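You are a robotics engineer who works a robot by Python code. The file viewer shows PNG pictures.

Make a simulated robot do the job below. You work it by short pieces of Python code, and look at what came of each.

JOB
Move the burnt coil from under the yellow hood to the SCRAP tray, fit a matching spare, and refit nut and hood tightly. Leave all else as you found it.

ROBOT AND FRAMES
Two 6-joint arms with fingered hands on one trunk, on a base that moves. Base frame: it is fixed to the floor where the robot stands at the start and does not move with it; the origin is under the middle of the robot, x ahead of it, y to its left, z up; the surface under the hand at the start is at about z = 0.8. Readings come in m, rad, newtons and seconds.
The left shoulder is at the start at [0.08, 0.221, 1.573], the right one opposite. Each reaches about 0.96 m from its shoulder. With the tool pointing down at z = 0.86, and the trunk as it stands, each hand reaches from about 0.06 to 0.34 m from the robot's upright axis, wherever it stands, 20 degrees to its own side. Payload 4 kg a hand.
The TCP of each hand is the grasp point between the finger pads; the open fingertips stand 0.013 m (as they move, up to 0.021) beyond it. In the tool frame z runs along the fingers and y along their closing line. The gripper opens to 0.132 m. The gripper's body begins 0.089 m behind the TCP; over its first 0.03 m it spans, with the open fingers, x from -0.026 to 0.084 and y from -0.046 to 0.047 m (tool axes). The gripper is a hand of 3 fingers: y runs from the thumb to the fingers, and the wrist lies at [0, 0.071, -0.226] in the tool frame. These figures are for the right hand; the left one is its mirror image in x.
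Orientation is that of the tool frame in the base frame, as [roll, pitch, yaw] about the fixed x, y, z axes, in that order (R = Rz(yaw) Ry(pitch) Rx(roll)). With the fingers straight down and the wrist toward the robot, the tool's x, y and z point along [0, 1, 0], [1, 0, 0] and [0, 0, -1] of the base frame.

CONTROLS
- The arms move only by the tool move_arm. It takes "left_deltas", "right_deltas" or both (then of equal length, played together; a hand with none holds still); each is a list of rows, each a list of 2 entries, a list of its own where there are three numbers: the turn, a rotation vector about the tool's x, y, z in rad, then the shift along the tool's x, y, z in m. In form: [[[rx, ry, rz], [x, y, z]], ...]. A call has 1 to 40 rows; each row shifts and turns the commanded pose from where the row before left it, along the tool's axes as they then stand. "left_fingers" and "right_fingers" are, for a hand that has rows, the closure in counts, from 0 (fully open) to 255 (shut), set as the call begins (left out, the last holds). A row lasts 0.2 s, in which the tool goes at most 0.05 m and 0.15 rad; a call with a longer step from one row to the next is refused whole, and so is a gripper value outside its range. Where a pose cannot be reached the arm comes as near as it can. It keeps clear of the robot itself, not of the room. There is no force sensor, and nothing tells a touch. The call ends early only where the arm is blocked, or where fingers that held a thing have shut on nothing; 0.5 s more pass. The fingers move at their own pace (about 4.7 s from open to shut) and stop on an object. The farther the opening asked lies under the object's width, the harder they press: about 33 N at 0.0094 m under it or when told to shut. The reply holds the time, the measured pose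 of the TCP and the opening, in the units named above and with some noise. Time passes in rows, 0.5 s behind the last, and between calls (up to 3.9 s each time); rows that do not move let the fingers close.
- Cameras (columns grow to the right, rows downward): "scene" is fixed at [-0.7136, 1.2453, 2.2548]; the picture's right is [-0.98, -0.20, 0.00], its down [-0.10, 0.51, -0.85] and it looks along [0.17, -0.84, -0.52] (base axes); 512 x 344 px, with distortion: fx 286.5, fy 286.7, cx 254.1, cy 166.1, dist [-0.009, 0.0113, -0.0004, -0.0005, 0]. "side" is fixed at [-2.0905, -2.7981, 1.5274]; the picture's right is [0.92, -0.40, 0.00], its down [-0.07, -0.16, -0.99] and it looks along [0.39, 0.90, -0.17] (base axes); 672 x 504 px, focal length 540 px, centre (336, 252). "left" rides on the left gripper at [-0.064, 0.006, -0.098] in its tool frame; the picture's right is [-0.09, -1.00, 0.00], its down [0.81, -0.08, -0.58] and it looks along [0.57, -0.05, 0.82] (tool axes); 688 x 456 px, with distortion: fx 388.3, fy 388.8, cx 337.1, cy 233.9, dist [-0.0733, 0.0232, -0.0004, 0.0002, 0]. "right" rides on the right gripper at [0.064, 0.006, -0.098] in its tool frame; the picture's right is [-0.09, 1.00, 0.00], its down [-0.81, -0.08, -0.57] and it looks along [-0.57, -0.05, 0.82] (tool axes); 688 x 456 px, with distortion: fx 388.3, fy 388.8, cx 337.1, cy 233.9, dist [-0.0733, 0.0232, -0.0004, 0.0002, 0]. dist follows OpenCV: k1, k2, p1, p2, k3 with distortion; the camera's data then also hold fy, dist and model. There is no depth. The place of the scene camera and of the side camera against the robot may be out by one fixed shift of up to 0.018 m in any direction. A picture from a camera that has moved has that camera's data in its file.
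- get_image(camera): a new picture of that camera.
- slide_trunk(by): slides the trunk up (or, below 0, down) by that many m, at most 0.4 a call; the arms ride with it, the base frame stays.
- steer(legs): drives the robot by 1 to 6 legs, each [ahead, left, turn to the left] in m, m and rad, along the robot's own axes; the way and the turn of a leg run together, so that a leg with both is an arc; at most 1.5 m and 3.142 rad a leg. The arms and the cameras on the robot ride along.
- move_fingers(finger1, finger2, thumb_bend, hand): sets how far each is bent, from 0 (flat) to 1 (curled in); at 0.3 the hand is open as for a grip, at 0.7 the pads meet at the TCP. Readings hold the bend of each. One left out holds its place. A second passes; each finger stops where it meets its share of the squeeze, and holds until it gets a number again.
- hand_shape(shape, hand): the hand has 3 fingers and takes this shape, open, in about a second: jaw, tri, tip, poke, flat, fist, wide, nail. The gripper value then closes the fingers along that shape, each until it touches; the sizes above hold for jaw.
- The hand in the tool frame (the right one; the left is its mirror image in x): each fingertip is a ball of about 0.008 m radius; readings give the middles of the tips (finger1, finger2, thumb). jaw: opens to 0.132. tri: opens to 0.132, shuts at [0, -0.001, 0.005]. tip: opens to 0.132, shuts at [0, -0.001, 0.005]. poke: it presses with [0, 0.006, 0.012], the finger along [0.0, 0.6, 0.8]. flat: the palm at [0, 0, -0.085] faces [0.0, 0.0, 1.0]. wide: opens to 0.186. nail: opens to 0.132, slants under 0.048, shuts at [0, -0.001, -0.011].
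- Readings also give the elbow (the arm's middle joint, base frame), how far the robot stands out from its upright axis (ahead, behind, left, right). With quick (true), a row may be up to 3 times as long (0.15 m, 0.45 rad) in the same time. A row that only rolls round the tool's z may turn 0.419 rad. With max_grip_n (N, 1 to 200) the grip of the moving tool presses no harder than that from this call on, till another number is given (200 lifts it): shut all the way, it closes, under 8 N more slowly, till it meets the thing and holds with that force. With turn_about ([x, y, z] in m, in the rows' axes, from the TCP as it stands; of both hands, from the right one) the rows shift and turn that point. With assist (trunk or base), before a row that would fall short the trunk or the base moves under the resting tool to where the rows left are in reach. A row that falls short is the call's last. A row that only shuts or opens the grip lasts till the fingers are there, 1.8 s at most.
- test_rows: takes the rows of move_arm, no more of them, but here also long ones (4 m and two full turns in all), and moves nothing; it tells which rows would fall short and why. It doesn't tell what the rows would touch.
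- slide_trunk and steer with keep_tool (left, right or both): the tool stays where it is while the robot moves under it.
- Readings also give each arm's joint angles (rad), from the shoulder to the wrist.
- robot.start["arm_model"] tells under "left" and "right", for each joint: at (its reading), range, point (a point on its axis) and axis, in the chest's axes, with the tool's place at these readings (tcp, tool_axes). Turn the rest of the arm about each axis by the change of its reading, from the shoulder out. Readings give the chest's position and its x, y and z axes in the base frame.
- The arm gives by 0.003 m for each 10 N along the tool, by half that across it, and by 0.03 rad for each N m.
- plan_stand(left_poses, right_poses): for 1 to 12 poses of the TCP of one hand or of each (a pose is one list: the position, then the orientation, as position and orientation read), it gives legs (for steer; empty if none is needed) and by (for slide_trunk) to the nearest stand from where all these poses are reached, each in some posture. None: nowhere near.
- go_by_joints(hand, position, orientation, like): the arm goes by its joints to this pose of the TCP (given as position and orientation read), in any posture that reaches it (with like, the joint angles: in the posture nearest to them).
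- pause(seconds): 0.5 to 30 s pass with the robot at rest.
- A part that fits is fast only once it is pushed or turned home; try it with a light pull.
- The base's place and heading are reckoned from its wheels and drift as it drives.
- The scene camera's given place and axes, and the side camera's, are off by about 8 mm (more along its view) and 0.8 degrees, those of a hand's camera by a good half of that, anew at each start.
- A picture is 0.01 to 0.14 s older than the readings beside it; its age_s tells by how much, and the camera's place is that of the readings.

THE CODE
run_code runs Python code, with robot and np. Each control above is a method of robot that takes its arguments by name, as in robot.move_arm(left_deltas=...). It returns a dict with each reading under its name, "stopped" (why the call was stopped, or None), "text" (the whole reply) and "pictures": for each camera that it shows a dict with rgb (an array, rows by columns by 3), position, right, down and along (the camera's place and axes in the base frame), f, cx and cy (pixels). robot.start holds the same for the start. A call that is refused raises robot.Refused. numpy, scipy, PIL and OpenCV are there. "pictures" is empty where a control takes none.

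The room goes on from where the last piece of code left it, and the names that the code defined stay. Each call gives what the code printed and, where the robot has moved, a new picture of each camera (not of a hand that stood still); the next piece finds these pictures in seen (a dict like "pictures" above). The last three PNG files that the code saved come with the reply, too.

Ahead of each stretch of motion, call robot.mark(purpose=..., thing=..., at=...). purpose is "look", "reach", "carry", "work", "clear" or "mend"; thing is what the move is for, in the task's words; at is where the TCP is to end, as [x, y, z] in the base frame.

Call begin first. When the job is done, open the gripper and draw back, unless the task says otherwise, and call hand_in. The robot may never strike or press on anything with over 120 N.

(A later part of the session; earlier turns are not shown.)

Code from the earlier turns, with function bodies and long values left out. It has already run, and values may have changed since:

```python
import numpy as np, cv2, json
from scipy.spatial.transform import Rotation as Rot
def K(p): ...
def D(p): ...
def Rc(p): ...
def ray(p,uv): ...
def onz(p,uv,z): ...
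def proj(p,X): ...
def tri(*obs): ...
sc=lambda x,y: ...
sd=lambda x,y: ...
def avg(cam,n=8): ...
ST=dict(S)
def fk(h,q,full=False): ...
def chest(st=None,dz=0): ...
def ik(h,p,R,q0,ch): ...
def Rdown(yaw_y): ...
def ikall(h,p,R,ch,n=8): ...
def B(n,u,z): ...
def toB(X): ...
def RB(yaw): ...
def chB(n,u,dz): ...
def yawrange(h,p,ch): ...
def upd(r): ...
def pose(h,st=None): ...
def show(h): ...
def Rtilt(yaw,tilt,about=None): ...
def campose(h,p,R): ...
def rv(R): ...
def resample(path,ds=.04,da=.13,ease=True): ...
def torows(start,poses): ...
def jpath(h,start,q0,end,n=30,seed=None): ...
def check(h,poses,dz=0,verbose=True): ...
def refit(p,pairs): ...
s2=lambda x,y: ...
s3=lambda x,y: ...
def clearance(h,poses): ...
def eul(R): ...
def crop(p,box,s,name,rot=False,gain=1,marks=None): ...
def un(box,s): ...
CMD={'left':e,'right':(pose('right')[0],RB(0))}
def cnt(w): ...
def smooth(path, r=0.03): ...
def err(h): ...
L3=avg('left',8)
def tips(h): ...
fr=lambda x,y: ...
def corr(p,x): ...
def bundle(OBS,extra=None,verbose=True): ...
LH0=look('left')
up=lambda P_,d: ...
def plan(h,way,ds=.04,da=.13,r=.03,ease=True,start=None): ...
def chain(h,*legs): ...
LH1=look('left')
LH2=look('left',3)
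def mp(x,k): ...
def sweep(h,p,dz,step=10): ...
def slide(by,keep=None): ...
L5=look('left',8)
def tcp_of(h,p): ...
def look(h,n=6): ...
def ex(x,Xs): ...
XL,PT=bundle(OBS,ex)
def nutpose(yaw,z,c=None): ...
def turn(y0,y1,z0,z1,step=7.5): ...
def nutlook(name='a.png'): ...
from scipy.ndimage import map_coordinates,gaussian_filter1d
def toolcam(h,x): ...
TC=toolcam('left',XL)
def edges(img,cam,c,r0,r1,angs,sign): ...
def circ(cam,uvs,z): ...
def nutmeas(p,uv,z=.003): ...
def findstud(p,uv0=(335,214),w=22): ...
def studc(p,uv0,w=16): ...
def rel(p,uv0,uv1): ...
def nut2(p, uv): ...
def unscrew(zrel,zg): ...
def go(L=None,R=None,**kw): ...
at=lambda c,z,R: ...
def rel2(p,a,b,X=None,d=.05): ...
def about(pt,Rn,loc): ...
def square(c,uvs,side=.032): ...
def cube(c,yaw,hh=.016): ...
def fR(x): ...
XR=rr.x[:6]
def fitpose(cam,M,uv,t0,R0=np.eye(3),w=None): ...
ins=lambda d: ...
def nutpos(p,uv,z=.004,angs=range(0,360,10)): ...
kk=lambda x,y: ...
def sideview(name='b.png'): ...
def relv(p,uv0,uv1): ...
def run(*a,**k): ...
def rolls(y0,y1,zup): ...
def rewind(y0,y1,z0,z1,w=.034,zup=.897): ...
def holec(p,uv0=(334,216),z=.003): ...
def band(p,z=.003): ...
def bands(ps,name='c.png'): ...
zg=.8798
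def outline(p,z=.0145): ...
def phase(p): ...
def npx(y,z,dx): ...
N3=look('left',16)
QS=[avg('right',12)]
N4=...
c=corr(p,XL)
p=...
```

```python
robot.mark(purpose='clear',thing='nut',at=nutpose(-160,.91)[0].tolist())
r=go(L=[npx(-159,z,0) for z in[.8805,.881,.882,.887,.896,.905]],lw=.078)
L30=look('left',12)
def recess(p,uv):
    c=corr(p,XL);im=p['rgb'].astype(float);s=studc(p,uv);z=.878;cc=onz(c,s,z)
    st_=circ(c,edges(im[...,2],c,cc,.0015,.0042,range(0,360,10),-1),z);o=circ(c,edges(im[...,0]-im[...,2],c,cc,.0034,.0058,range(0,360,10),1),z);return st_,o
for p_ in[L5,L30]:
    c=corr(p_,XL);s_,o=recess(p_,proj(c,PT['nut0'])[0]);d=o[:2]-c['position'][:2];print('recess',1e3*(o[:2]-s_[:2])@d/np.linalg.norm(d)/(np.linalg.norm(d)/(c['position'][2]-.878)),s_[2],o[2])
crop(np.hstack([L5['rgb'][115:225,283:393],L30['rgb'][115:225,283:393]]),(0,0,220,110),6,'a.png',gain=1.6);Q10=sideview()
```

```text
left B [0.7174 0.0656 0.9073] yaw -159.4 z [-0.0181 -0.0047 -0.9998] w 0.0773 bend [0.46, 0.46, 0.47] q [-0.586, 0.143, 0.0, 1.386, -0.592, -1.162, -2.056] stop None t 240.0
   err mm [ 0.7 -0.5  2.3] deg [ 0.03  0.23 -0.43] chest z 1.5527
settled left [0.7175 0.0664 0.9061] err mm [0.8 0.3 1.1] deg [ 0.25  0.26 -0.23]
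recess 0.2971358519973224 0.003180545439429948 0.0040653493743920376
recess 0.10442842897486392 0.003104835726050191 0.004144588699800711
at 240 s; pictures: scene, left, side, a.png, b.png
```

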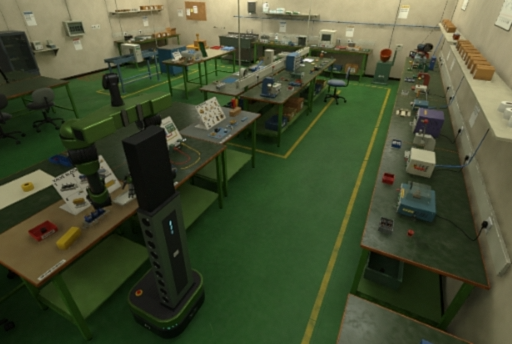

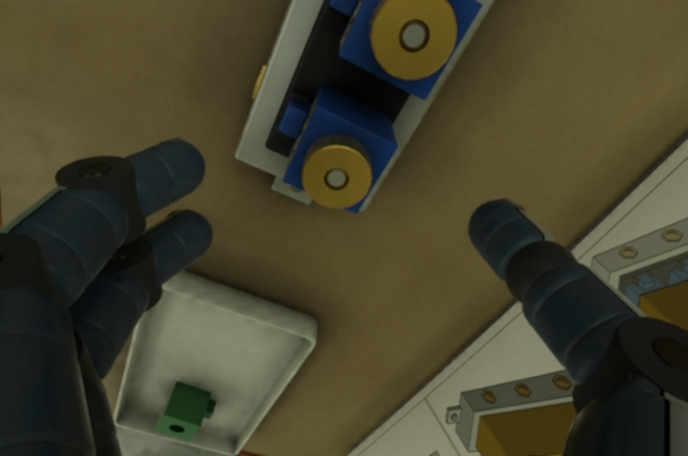

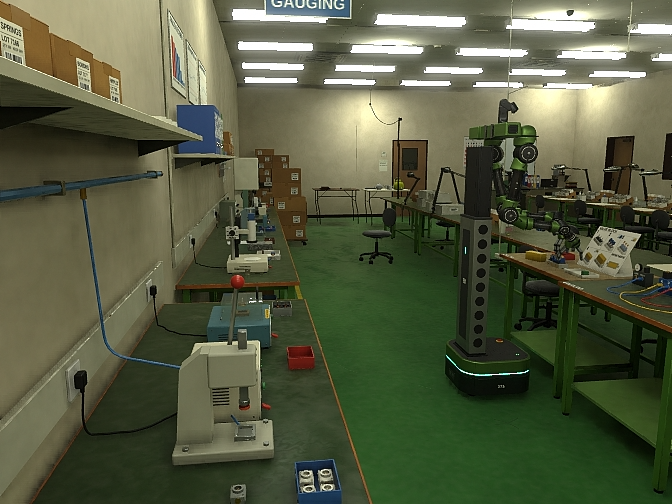

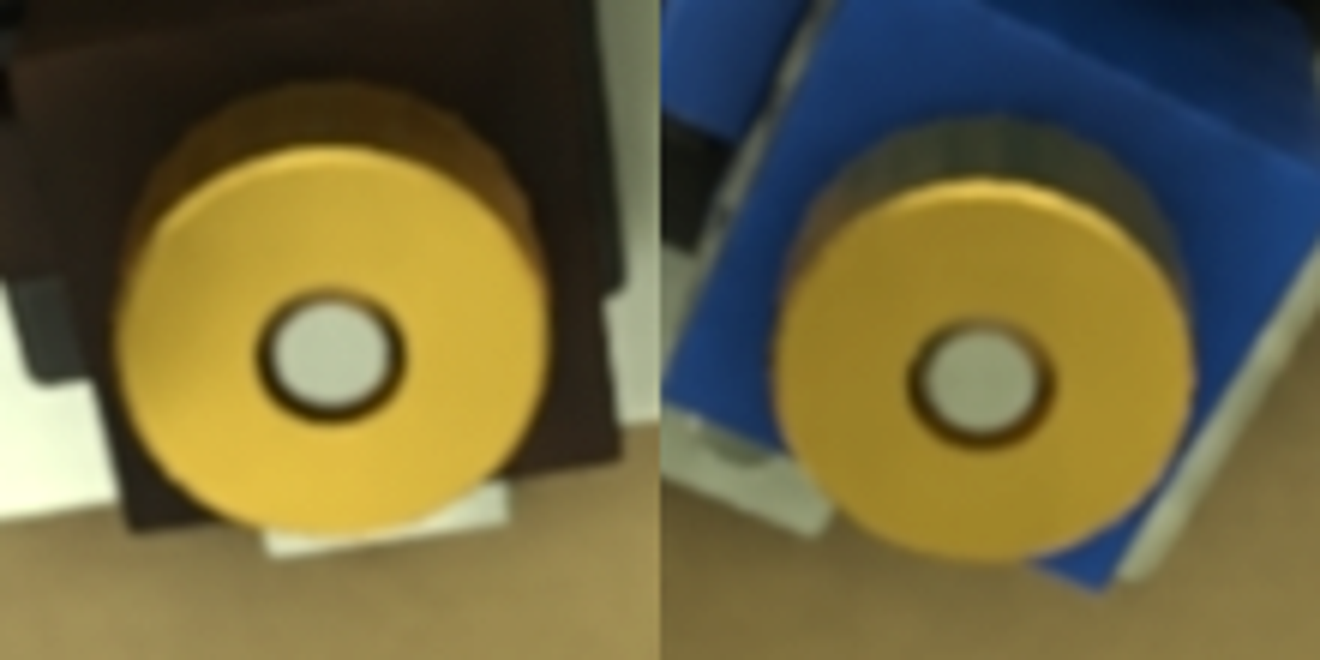

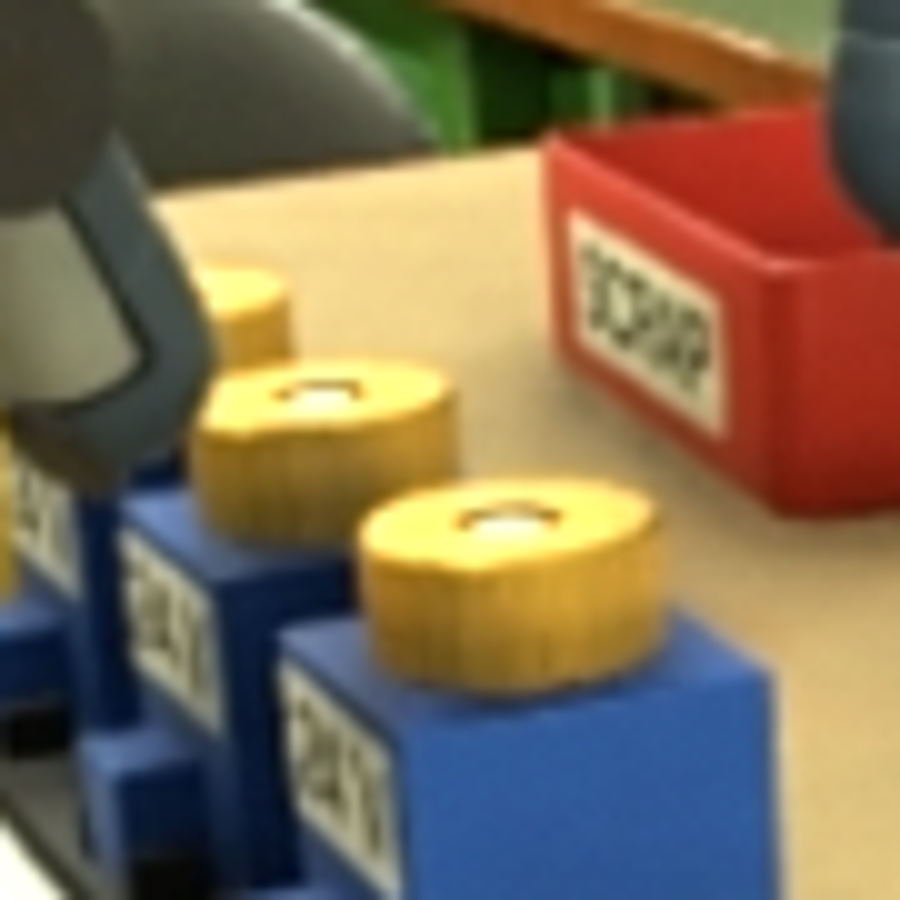

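```python
Q10=avg('right',10)
CMD['left']=(CMD['left'][0]+B(.0007,0,.0015),Rot.from_rotvec(np.radians(B(.1,.25,-.3))).as_matrix()@CMD['left'][1])
HD2=(B(.6803,.3405,.8368),RB(-163.3))
robot.mark(purpose='reach',thing='yellow hood',at=HD2[0].tolist())
r=go(L=plan('left',[(B(.71,.12,.925),RB(-160)),(B(.683,.32,.92),RB(-163)),up(HD2,.05)],r=.02))
L31=look('left')
def hoodedges(p):
    im=cv2.GaussianBlur(p['rgb'].astype(float),(0,0),1);g=(im[...,0]+im[...,1]-2*im[...,2])/(im.sum(2)+1)
    m=(g>.62).astype(np.uint8);n_,lab=cv2.connectedComponents(m);m=lab==lab[100,360]
    ys=np.where(m.any(1))[0];yb=ys.max();Ls=[];Rs=[];Es=[]
    for y in list(range(10,130,8))+list(range(min(300,yb-40),yb-15,6)):
        xs=np.where(m[y])[0];Ls.append((xs.min()-.5,y));Rs.append((xs.max()+.5,y))
    xs=np.where(m[yb-15])[0]
    for x in range(xs.min()+10,xs.max()-10,6): Es.append((x,np.where(m[:,x])[0].max()+.5))
    return Ls,Rs,Es
def hoodpose(p,W=.054):
    Ls,Rs,Es=hoodedges(p);z=0
    f=lambda U:np.array([onz(TC,uv,z) for uv in U])
    a,b=f(Ls),f(Rs);pa,pb=np.polyfit(a[:,0],a[:,1],1),np.polyfit(b[:,0],b[:,1],1)
    z=TC['position'][2]+(z-TC['position'][2])*W/abs(pa[1]-pb[1])
    a,b,e_=f(Ls),f(Rs),f(Es);pa,pb=np.polyfit(a[:,0],a[:,1],1),np.polyfit(b[:,0],b[:,1],1)
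    out=np.array([e_[:,0].mean()-.075,(pa[1]+pb[1])/2,z]);print('hood top centre in tool',out,'yaw deg %.2f taper %.2f'%(np.degrees(pa[0]+pb[0])/2,np.degrees(pa[0]-pb[0])));return out,(pa[0]+pb[0])/2
for p_ in[L3,LH0,LH1,LH2,L31]: hp=hoodpose(p_)
```

```text
left B [0.6794 0.3405 0.8863] yaw -163.1 z [ 0.005  -0.0006 -1.    ] w 0.0773 bend [0.46, 0.46, 0.47] q [0.127, -0.155, 0.0, 1.651, -0.148, -0.805, -2.906] stop None t 242.4
   err mm [-0.9  0.  -0.5] deg [-0.03 -0.29  0.21] chest z 1.5513
settled left [0.6802 0.342  0.8858] err mm [-0.1  1.5 -1. ] deg [ 0.01 -0.3   0.29]
hood top centre in tool [ 0.0017 -0.0058  0.0848] yaw deg 0.10 taper -0.99
hood top centre in tool [ 0.0263 -0.0073 -0.005 ] yaw deg -9.24 taper -19.66
hood top centre in tool [ 0.0035 -0.0012 -0.0178] yaw deg -1.33 taper -3.87
hood top centre in tool [ 0.0021 -0.0015 -0.0187] yaw deg -0.92 taper -3.19
hood top centre in tool [0.0015 0.0002 0.0306] yaw deg 0.36 taper -0.71
at 242 s; pictures: scene, left, side
```

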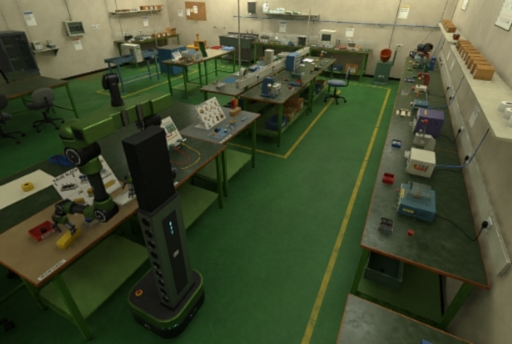

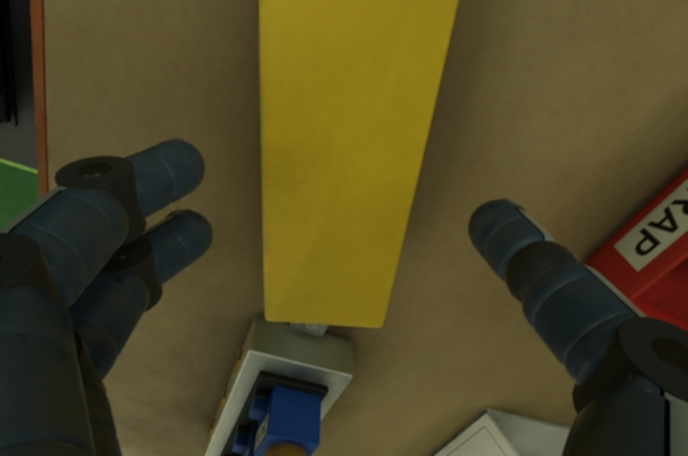

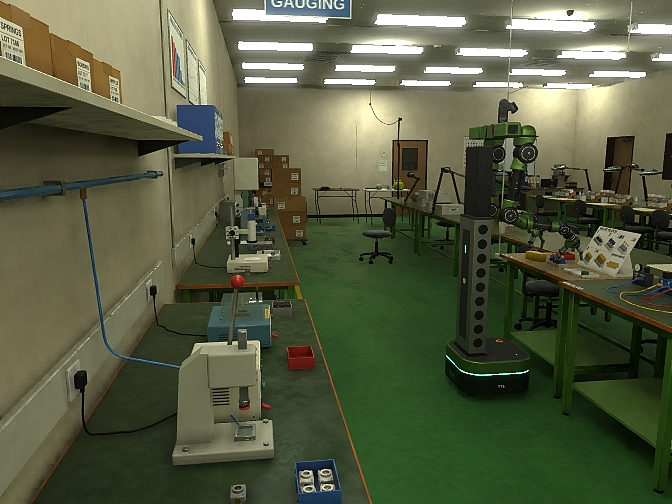

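```python
r=go(L=plan('left',[HD2],ds=.02),quiet=True)
r=run(L=[HD2],lw=0,max_grip_n=200)
def hoodedges(p):
    im=cv2.GaussianBlur(p['rgb'].astype(float),(0,0),.8);g=(im[...,0]+im[...,1]-2*im[...,2])/(im.sum(2)+1)
    def pk(v,o):
        d=np.abs(gaussian_filter1d(v,1,order=1));d=np.clip(d-.4*d.max(),0,None);return o+(d*np.arange(len(v))).sum()/d.sum()
    Ls=[];Rs=[];Es=[]
    for y in list(range(10,130,8))+list(range(300,380,6)):
        xl=int(207+y*36/425);xr=int(541-y*146/431)
        Ls.append((pk(g[y,xl-15:xl+15],xl-15),y));Rs.append((pk(g[y,xr-15:xr+15],xr-15),y))
    for x in range(255,385,6): Es.append((x,pk(g[410:445,x],410)))
    return Ls,Rs,Es
LH3=look('left')
for p_ in[LH0,LH1,LH2,LH3]: hp=hoodpose(p_)
HG2=(B(.7113,.1152,.8668),RB(-180.05))
robot.mark(purpose='carry',thing='yellow hood',at=HG2[0].tolist())
if abs(ST['left_grip_width']-.0495)<.003:
    r=go(L=plan('left',[up(HD2,.115),up(HG2,.09),up(HG2,.062)],ds=.03,r=.02))
    LH4=look('left');hoodpose(LH4);Q11=avg('right',10);crop(Q11,(290,215,470,440),5,'a.png',gain=2,rot=True)
```

```text
left B [0.6796 0.3417 0.8376] yaw -163.1 z [ 0.0047  0.0004 -1.    ] w 0.0491 bend [0.55, 0.55, 0.55] q [0.124, -0.12, 0.0, 1.468, -0.178, -0.661, -2.866] stop None t 245.5
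   err mm [-0.7  1.2  0.8] deg [ 0.02 -0.27  0.21] chest z 1.5513
settled left [0.6801 0.3414 0.836 ] err mm [-0.2  0.9 -0.8] deg [ 0.08 -0.24  0.23]
hood top centre in tool [ 0.0007  0.0002 -0.0206] yaw deg 0.52 taper 0.09
hood top centre in tool [ 0.0013  0.0003 -0.0207] yaw deg 0.45 taper -0.08
hood top centre in tool [ 0.0009 -0.0004 -0.021 ] yaw deg 0.45 taper -0.25
hood top centre in tool [ 0.0013  0.0019 -0.0215] yaw deg 0.58 taper -0.22
left B [0.7114 0.1156 0.9314] yaw -179.9 z [ 0.0046  0.001  -1.    ] w 0.0491 bend [0.55, 0.55, 0.55] q [-0.45, 0.0, 0.0, 1.621, -0.347, -0.998, -2.592] stop None t 248.6
   err mm [0.1 0.4 2.6] deg [ 0.06 -0.26  0.17] chest z 1.5513
settled left [0.7113 0.1151 0.9305] err mm [-0.  -0.1  1.7] deg [ 0.28 -0.32  0.22]
hood top centre in tool [ 0.0007  0.0018 -0.0214] yaw deg 0.53 taper 0.00
at 249 s; pictures: scene, left, side, a.png
```

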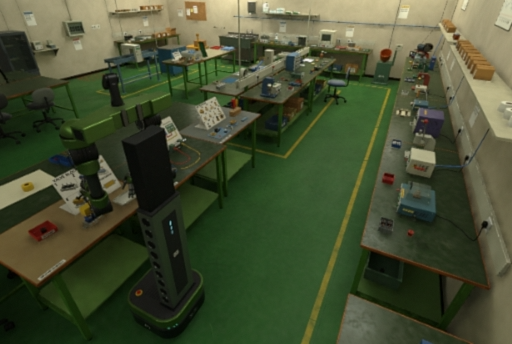

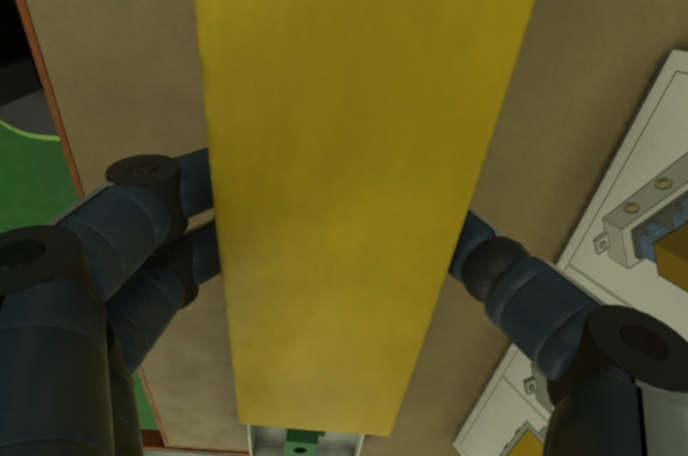

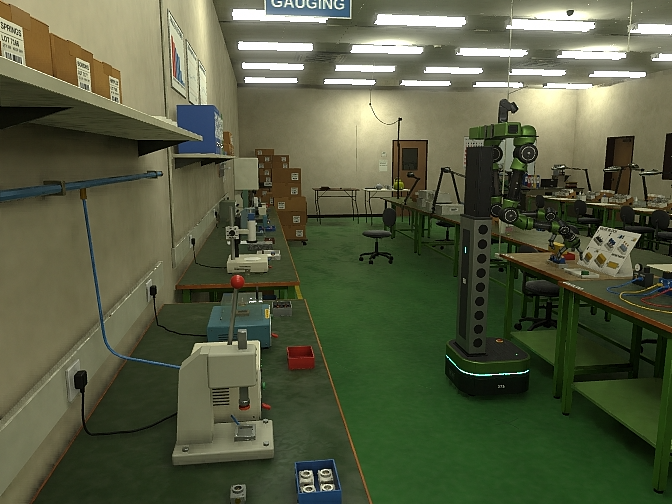

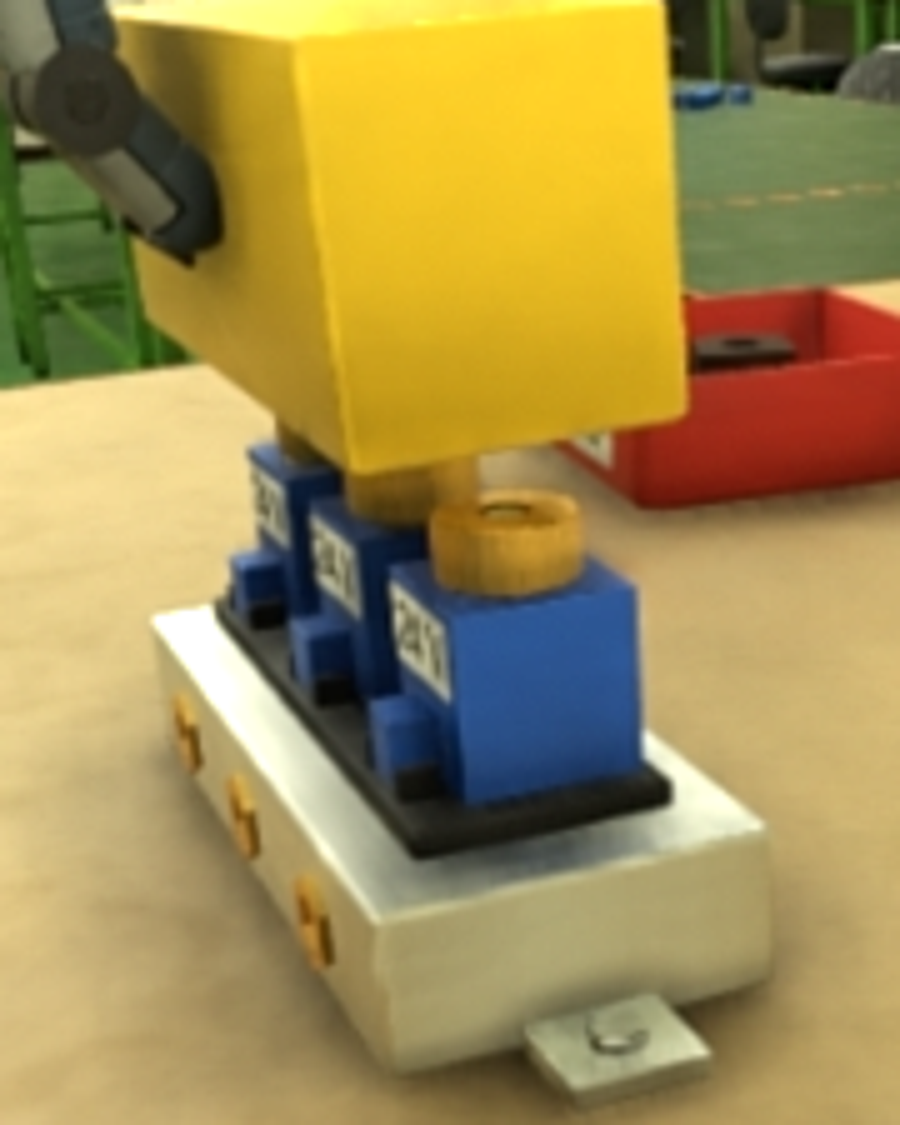

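```python
HG3=(B(.713,.1151,.865),Rot.from_rotvec(np.radians(B(0,.3,-.15))).as_matrix()@HG2[1])
r=go(L=[up(HG3,d) for d in[.058,.05,.041,.032,.023,.016,.011]])
LH5=look('left');hoodpose(LH5);Q12=avg('right',10);crop(Q12,(305,245,450,330),9,'a.png',gain=2,rot=True);crop(Q12,(290,215,470,440),5,'b.png',gain=2,rot=True)
```

```text
left B [0.7125 0.1149 0.8764] yaw 179.6 z [-0.0046 -0.002  -1.    ] w 0.0492 bend [0.55, 0.55, 0.55] q [-0.445, 0.028, 0.0, 1.431, -0.372, -0.846, -2.539] stop None t 250.5
   err mm [-0.5 -0.2  0.4] deg [-0.11 -0.04 -0.2 ] chest z 1.5521
settled left [0.7127 0.1153 0.8744] err mm [-0.3  0.2 -1.6] deg [ 0.08 -0.11 -0.1 ]
hood top centre in tool [-0.0004  0.0016 -0.0215] yaw deg 0.50 taper -0.07
at 250 s; pictures: scene, left, side, a.png, b.png
```

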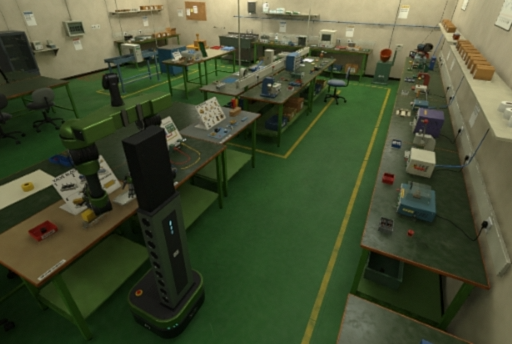

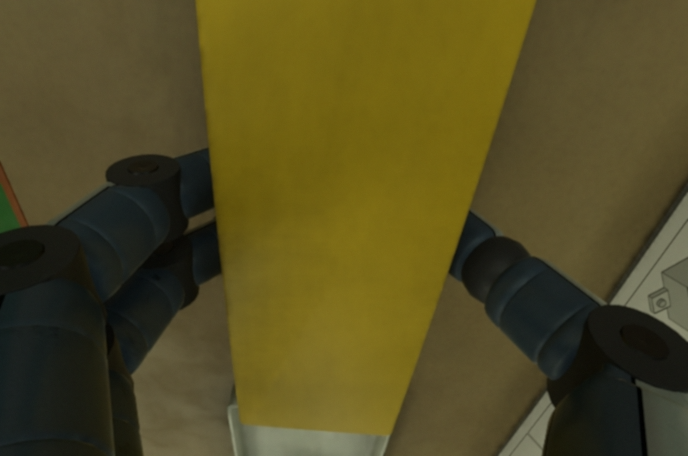

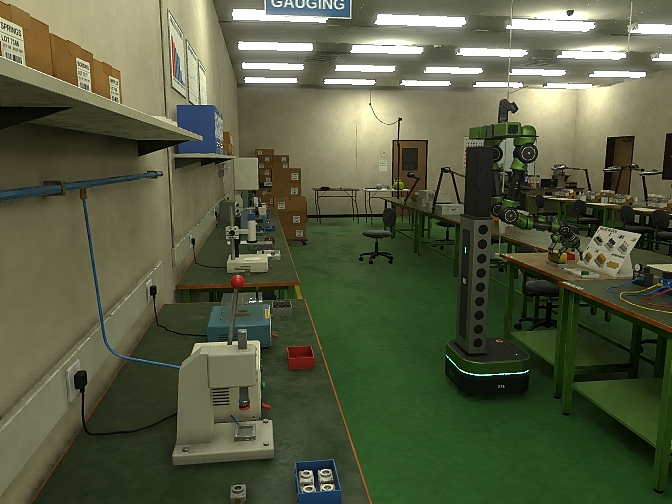

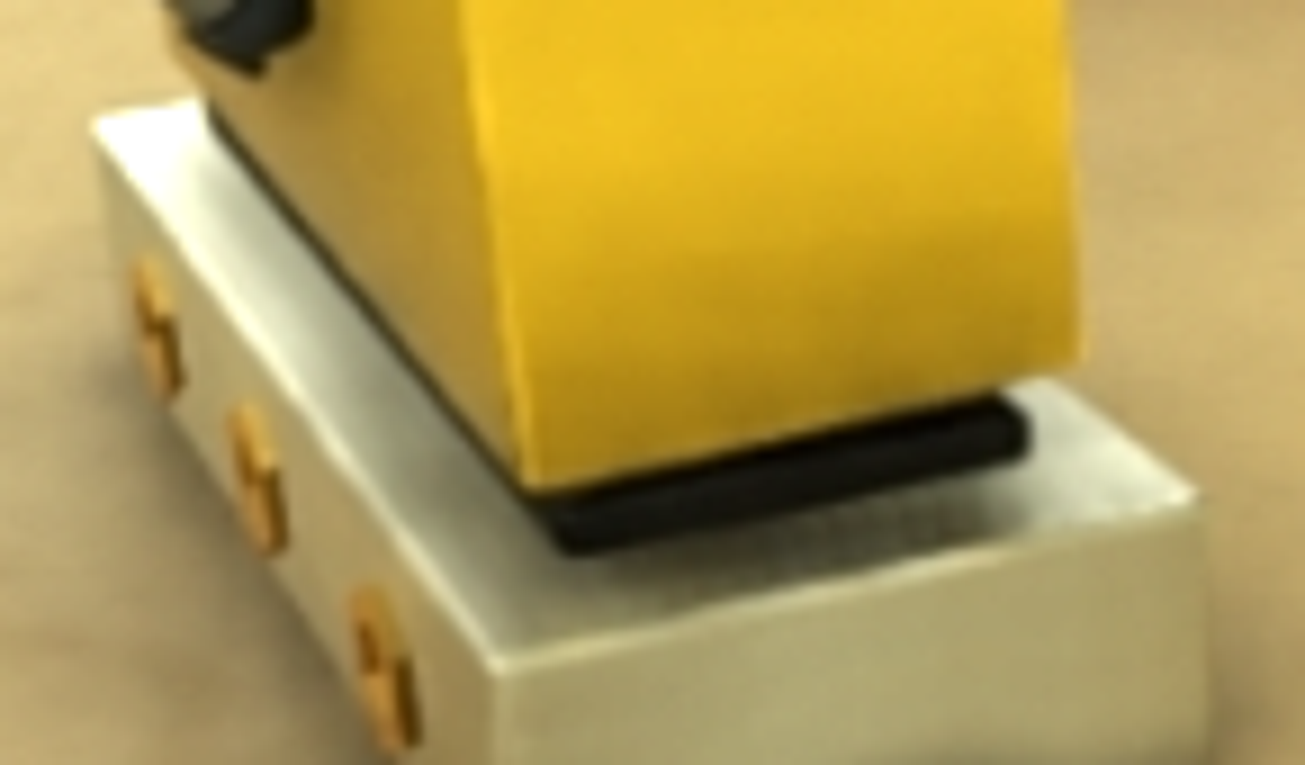

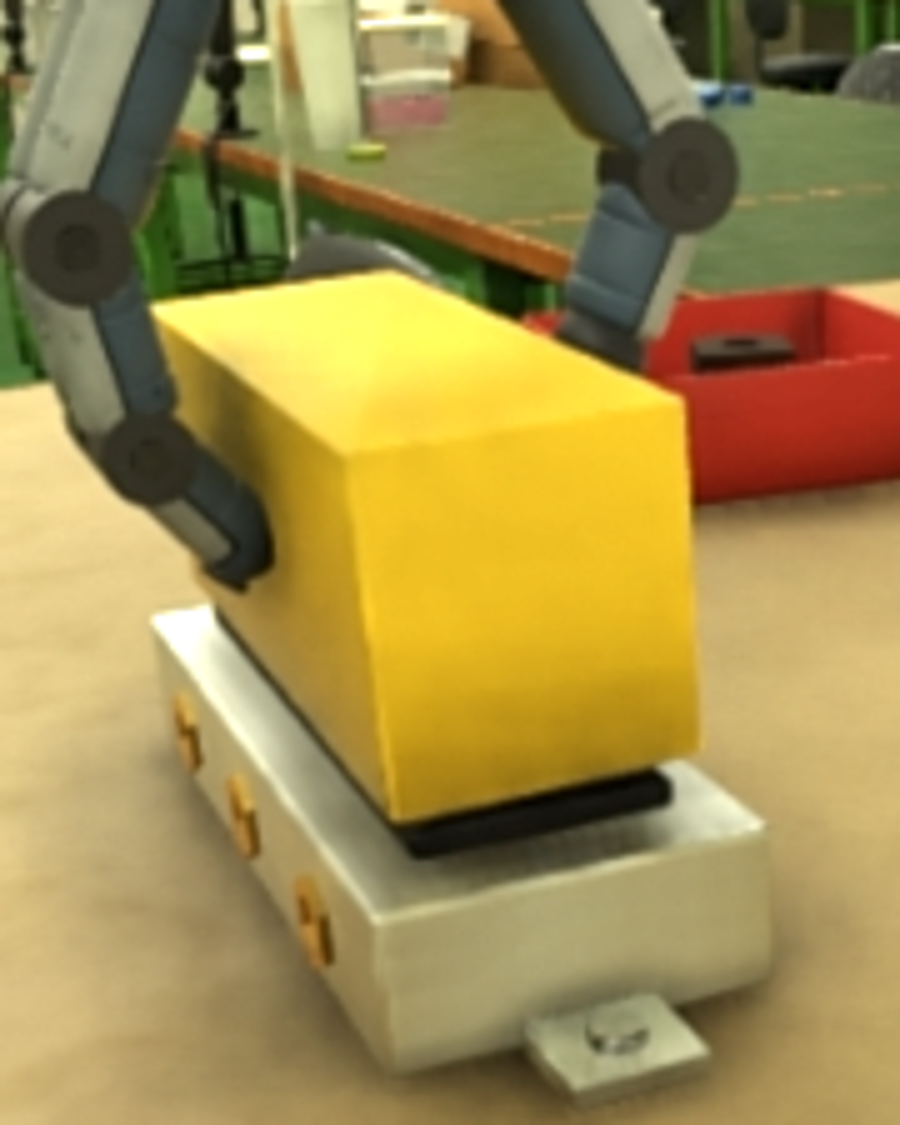

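```python
ra=lambda x,y:un((305,245),9)(1304-x,764-y);rb=lambda x,y:un((290,215),5)(899-x,1124-y)
cq=corr(Q12,XR)
BK=np.array([B(-.035,-.085,0),B(.035,-.085,0),B(-.035,.085,0),B(-.035,-.085,-.03),B(.035,-.085,-.03)])
kt,kR=fitpose(cq,BK,[ra(497,668),ra(1200,494),ra(86,124),rb(394,1075),rb(777,975)],B(.711,.115,.83),w=100);print(toB(kt),np.degrees(toB(rv(kR))))
HM=np.array([B(-.027,-.0748,0),B(.027,-.0748,0),B(-.027,-.0748,.058),B(.027,-.0748,.058),B(-.027,.0748,.058),B(.027,.0748,.058)])
ht,hR=fitpose(cq,HM,[ra(527,490),ra(1086,364),rb(345,457),rb(685,400),rb(150,302),rb(398,269)],B(.711,.115,.84),w=100);print(toB(ht),np.degrees(toB(rv(hR))),'diff',toB(ht-kt))
```

```text
t [ 0.7198 -0.0681  0.8283] rot deg [-0.04 -0.38  0.4 ] res [ 0.3  1.  -0.7  0.2 -0.4  0.1 -0.2 -0.6  1.  -0.7]
[0.7125 0.123  0.8283] [ 0.057  -0.3758  0.4038]
t [ 0.7186 -0.071   0.8405] rot deg [ 0.02 -0.72 -0.41] res [ 0.2  0.3  0.5 -0.4 -0.5  0.8 -0.6 -0.4  0.4 -0.   0.2 -0.4]
[0.7121 0.1199 0.8405] [ 0.2087 -0.6899 -0.4078] diff [-0.0004 -0.0031  0.0122]
at 250 s; pictures: none, as the robot has not moved
```

```python
HG3=(HG3[0]+B(0,-.0002,0),Rot.from_rotvec(np.radians(B(0,0,.25))).as_matrix()@HG3[1])
robot.mark(purpose='work',thing='yellow hood',at=HG3[0].tolist())
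r=go(L=[up(HG3,d) for d in[.008,.006,.004,.002,0,-.002,-.004]])
def hoodview():
    p=look('left');hoodpose(p);q=avg('right',8);crop(q,(305,245,450,330),9,'a.png',gain=2,rot=True);crop(q,(290,215,470,440),5,'b.png',gain=2,rot=True);print(ST['left_fingertips']);return p,q
LH6,Q13=hoodview()
```

```text
left B [0.7128 0.1142 0.8661] yaw -179.9 z [-0.0056 -0.001  -1.    ] w 0.0492 bend [0.55, 0.55, 0.55] q [-0.445, 0.038, 0.0, 1.386, -0.387, -0.822, -2.513] stop None t 252.1
   err mm [-0.2 -0.7  5.1] deg [-0.06  0.02  0.07] chest z 1.5525
settled left [0.7116 0.115  0.8643] err mm [-1.4  0.1  3.3] deg [0.06 0.   0.06]
hood top centre in tool [-0.0004  0.0008 -0.0221] yaw deg 0.53 taper -0.09
[[-0.0126, 0.0329, 0.0044], [0.0116, 0.033, 0.0049], [-0.0005, -0.0308, 0.0034]]
at 252 s; pictures: scene, left, side, a.png, b.png
```

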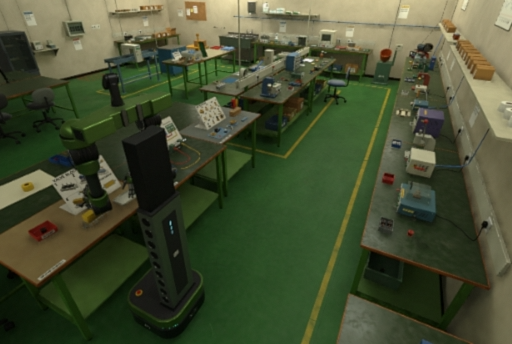

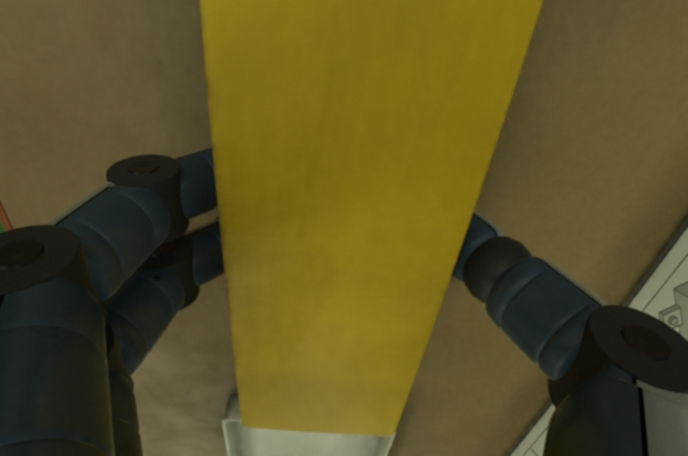

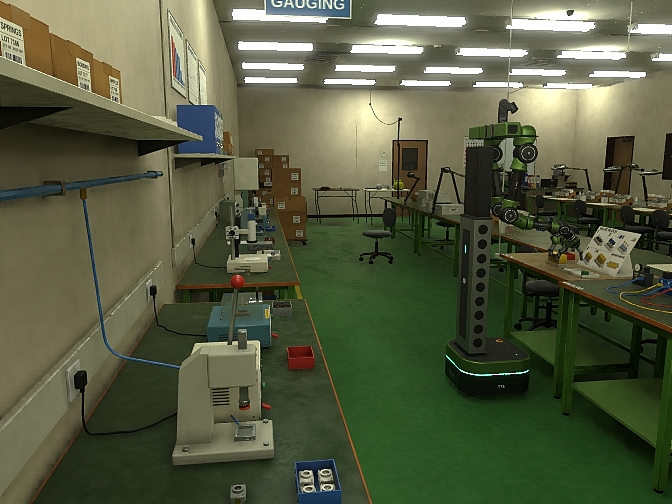

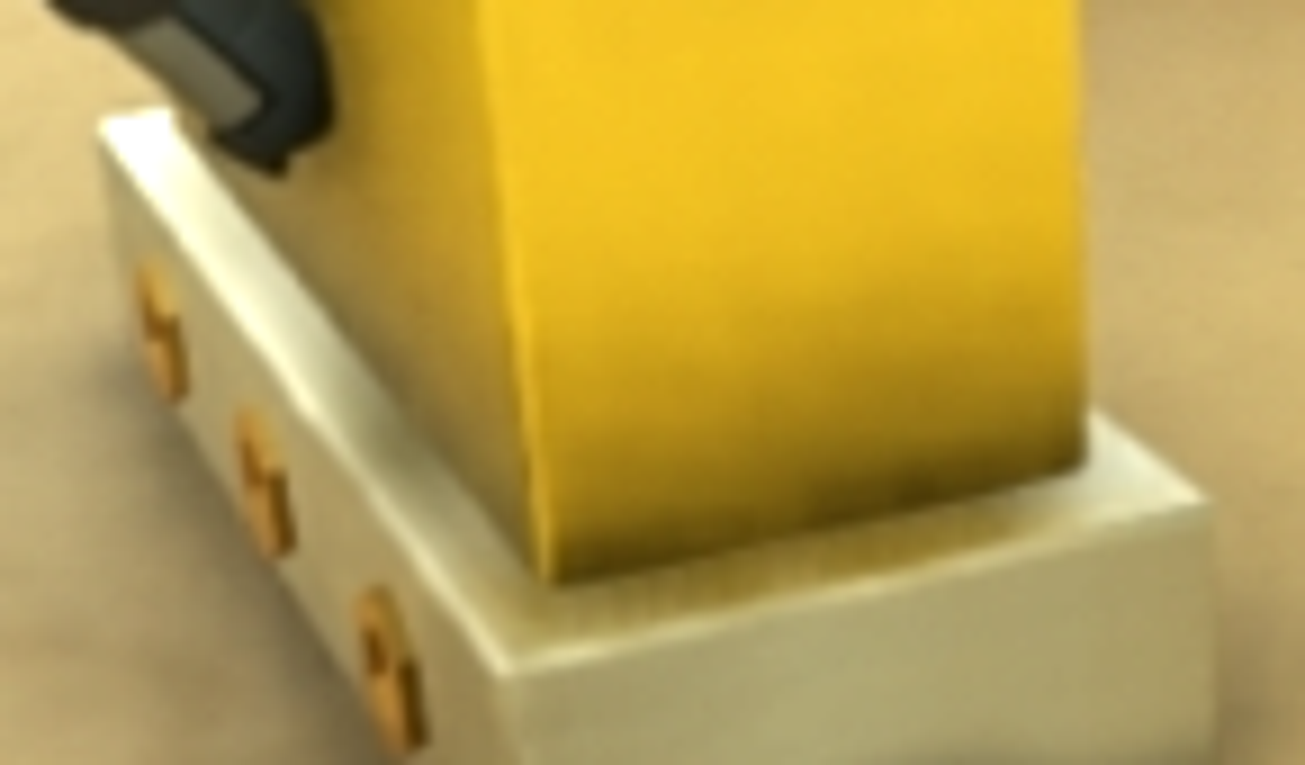

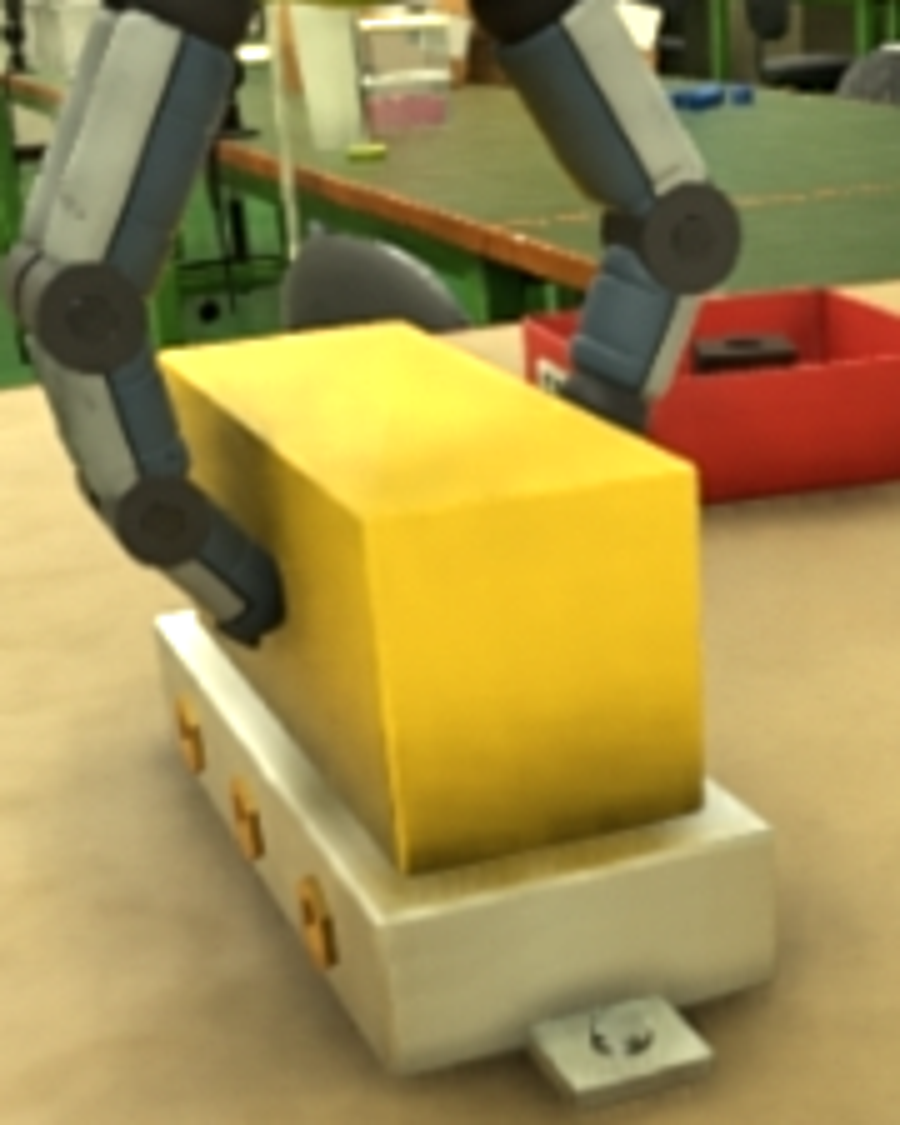

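```python
def shift(a,b,box):
    x0,y0,x1,y1=box;A=a['rgb'][y0:y1,x0:x1].astype(np.float32).mean(2);Bm=b['rgb'][y0:y1,x0:x1].astype(np.float32).mean(2)
    W=np.eye(2,3,dtype=np.float32);return cv2.findTransformECC(A,Bm,W,cv2.MOTION_TRANSLATION,(3,100,1e-6),None,3)[1][:,2]
def hoodrise(a,b): 
    h,k_=shift(a,b,(324,322,405,352)),shift(a,b,(310,218,410,256));print('hood',h,'block',k_,'rise mm %.2f'%((h-k_)[1]/1.3))
r=go(L=[up(HG3,d) for d in[-.006,-.008,-.009]]);Q14=avg('right',8);hoodrise(Q13,Q14);p=look('left',3);hoodpose(p)
r=go(L=[up(HG3,d) for d in[-.005,-.002,0,.001,.002]]);LH7,Q15=hoodview();hoodrise(Q14,Q15)
```

```text
left B [0.7116 0.1149 0.8645] yaw -179.9 z [-0.0046 -0.003  -1.    ] w 0.05 bend [0.55, 0.55, 0.55] q [-0.443, 0.042, 0.0, 1.379, -0.387, -0.815, -2.513] stop None t 253.0
   err mm [-1.4 -0.   8.5] deg [-0.17 -0.04  0.01] chest z 1.5522
hood [-1.0028 -0.4569] block [-0.9201 -0.1029] rise mm -0.27
settled left [0.7133 0.1156 0.864 ] err mm [0.3 0.7 8. ] deg [ 0.   -0.23  0.18]
hood top centre in tool [-0.0005  0.001  -0.0227] yaw deg 0.53 taper -0.12
left B [0.7129 0.1153 0.8659] yaw -179.9 z [-0.0116 -0.     -0.9999] w 0.0502 bend [0.55, 0.55, 0.55] q [-0.445, 0.038, 0.0, 1.389, -0.386, -0.829, -2.517] stop None t 254.1
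   err mm [-0.1  0.4 -1.1] deg [0.   0.36 0.07] chest z 1.5523
settled left [0.7128 0.1139 0.8658] err mm [-0.2 -1.  -1.2] deg [0.08 0.24 0.14]
hood top centre in tool [-0.0002  0.0015 -0.0219] yaw deg 0.52 taper -0.01
[[-0.0121, 0.0335, 0.0047], [0.0126, 0.0335, 0.0054], [-0.0005, -0.0308, 0.0034]]
hood [2.0975 0.5448] block [1.7295 0.1833] rise mm 0.28
at 254 s; pictures: scene, side, a.png, b.png
```

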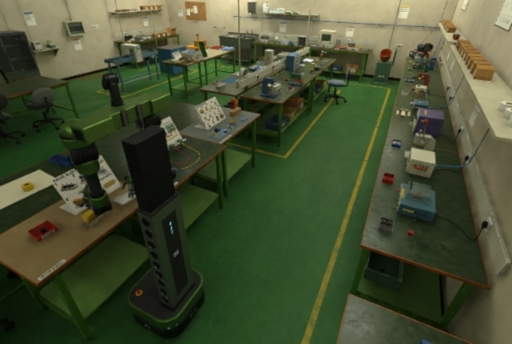

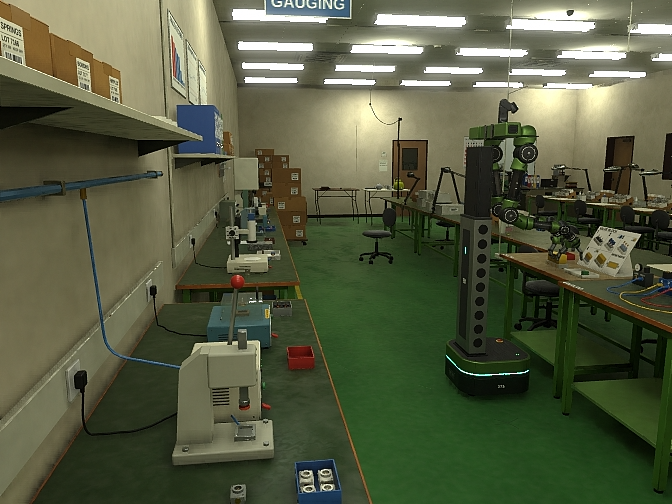

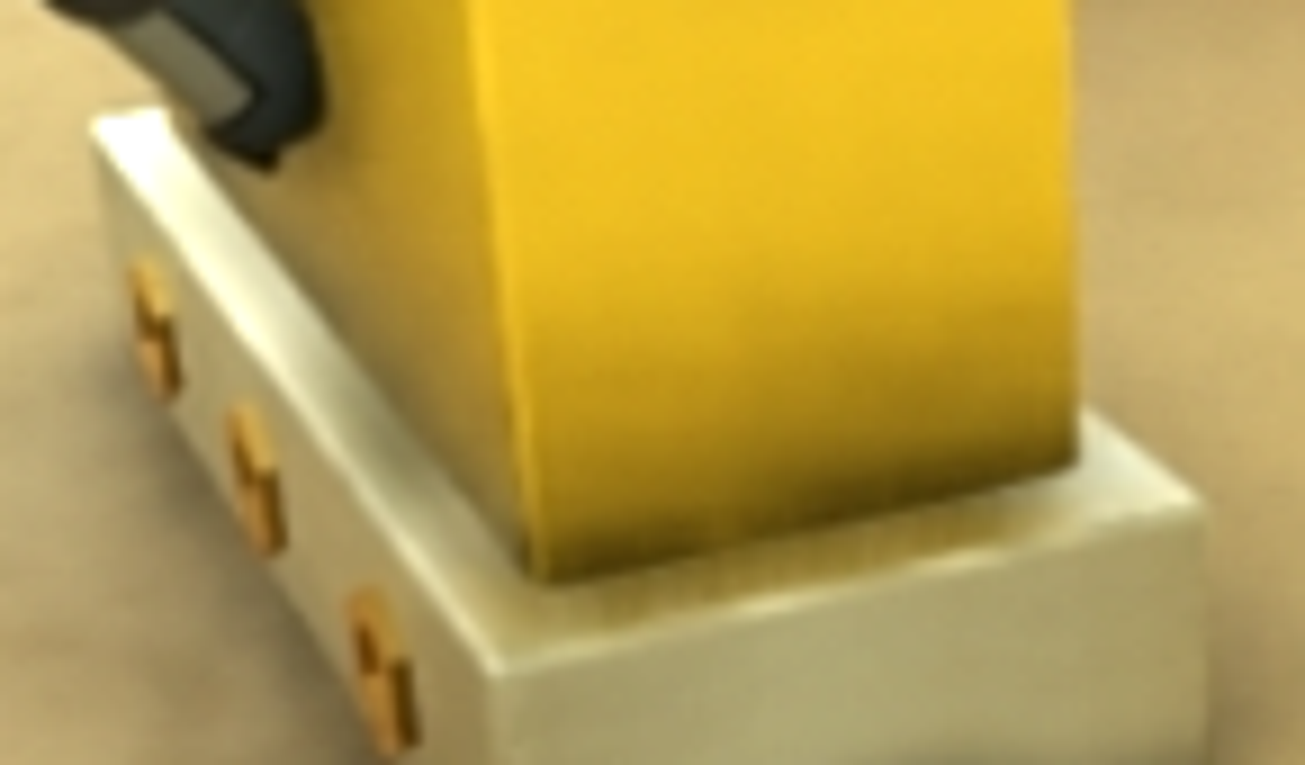

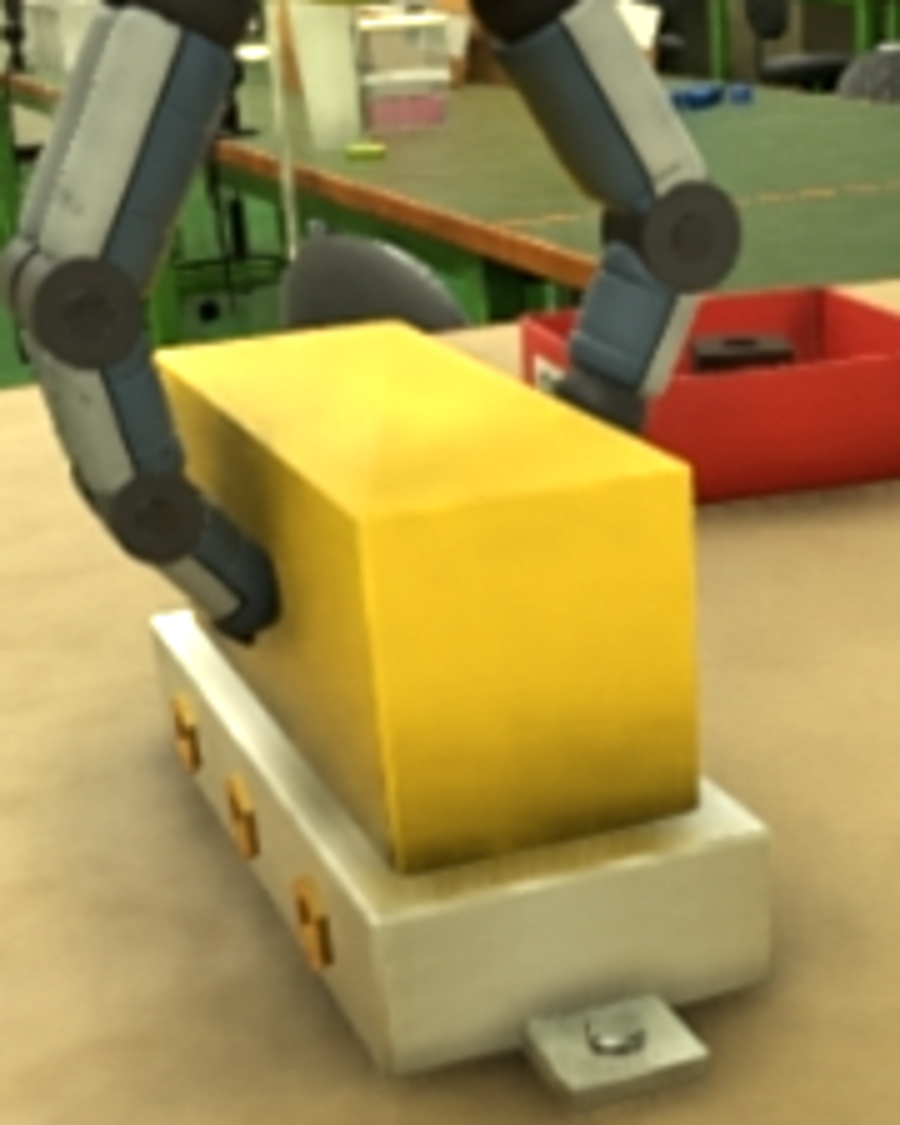

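```python
for q in[Q13,Q14,Q15]: print(shift(Q12,q,(310,218,410,256)))
r=go(L=[up(HG3,d) for d in[.003,.0038]]);LH8,Q16=hoodview();hoodrise(Q15,Q16);print(shift(Q12,Q16,(310,218,410,256)))
```

```text
[-0.7413 -0.4032]
[-1.6562 -0.5103]
[ 0.107  -0.2987]
left B [0.7128 0.1153 0.8661] yaw -179.9 z [-0.0116 -0.     -0.9999] w 0.0502 bend [0.55, 0.55, 0.55] q [-0.445, 0.037, 0.0, 1.395, -0.384, -0.829, -2.519] stop None t 254.7
   err mm [-0.2  0.4 -2.7] deg [0.   0.36 0.07] chest z 1.5524
settled left [0.7127 0.114  0.866 ] err mm [-0.3 -0.9 -2.8] deg [0.03 0.27 0.14]
hood top centre in tool [-0.0002  0.0014 -0.0217] yaw deg 0.52 taper -0.05
[[-0.0124, 0.0333, 0.0051], [0.0125, 0.0332, 0.0051], [-0.0005, -0.0308, 0.0034]]
hood [0.194  0.0825] block [0.4199 0.0776] rise mm 0.00
[ 0.4806 -0.2264]
at 255 s; pictures: scene, side, a.png, b.png
```

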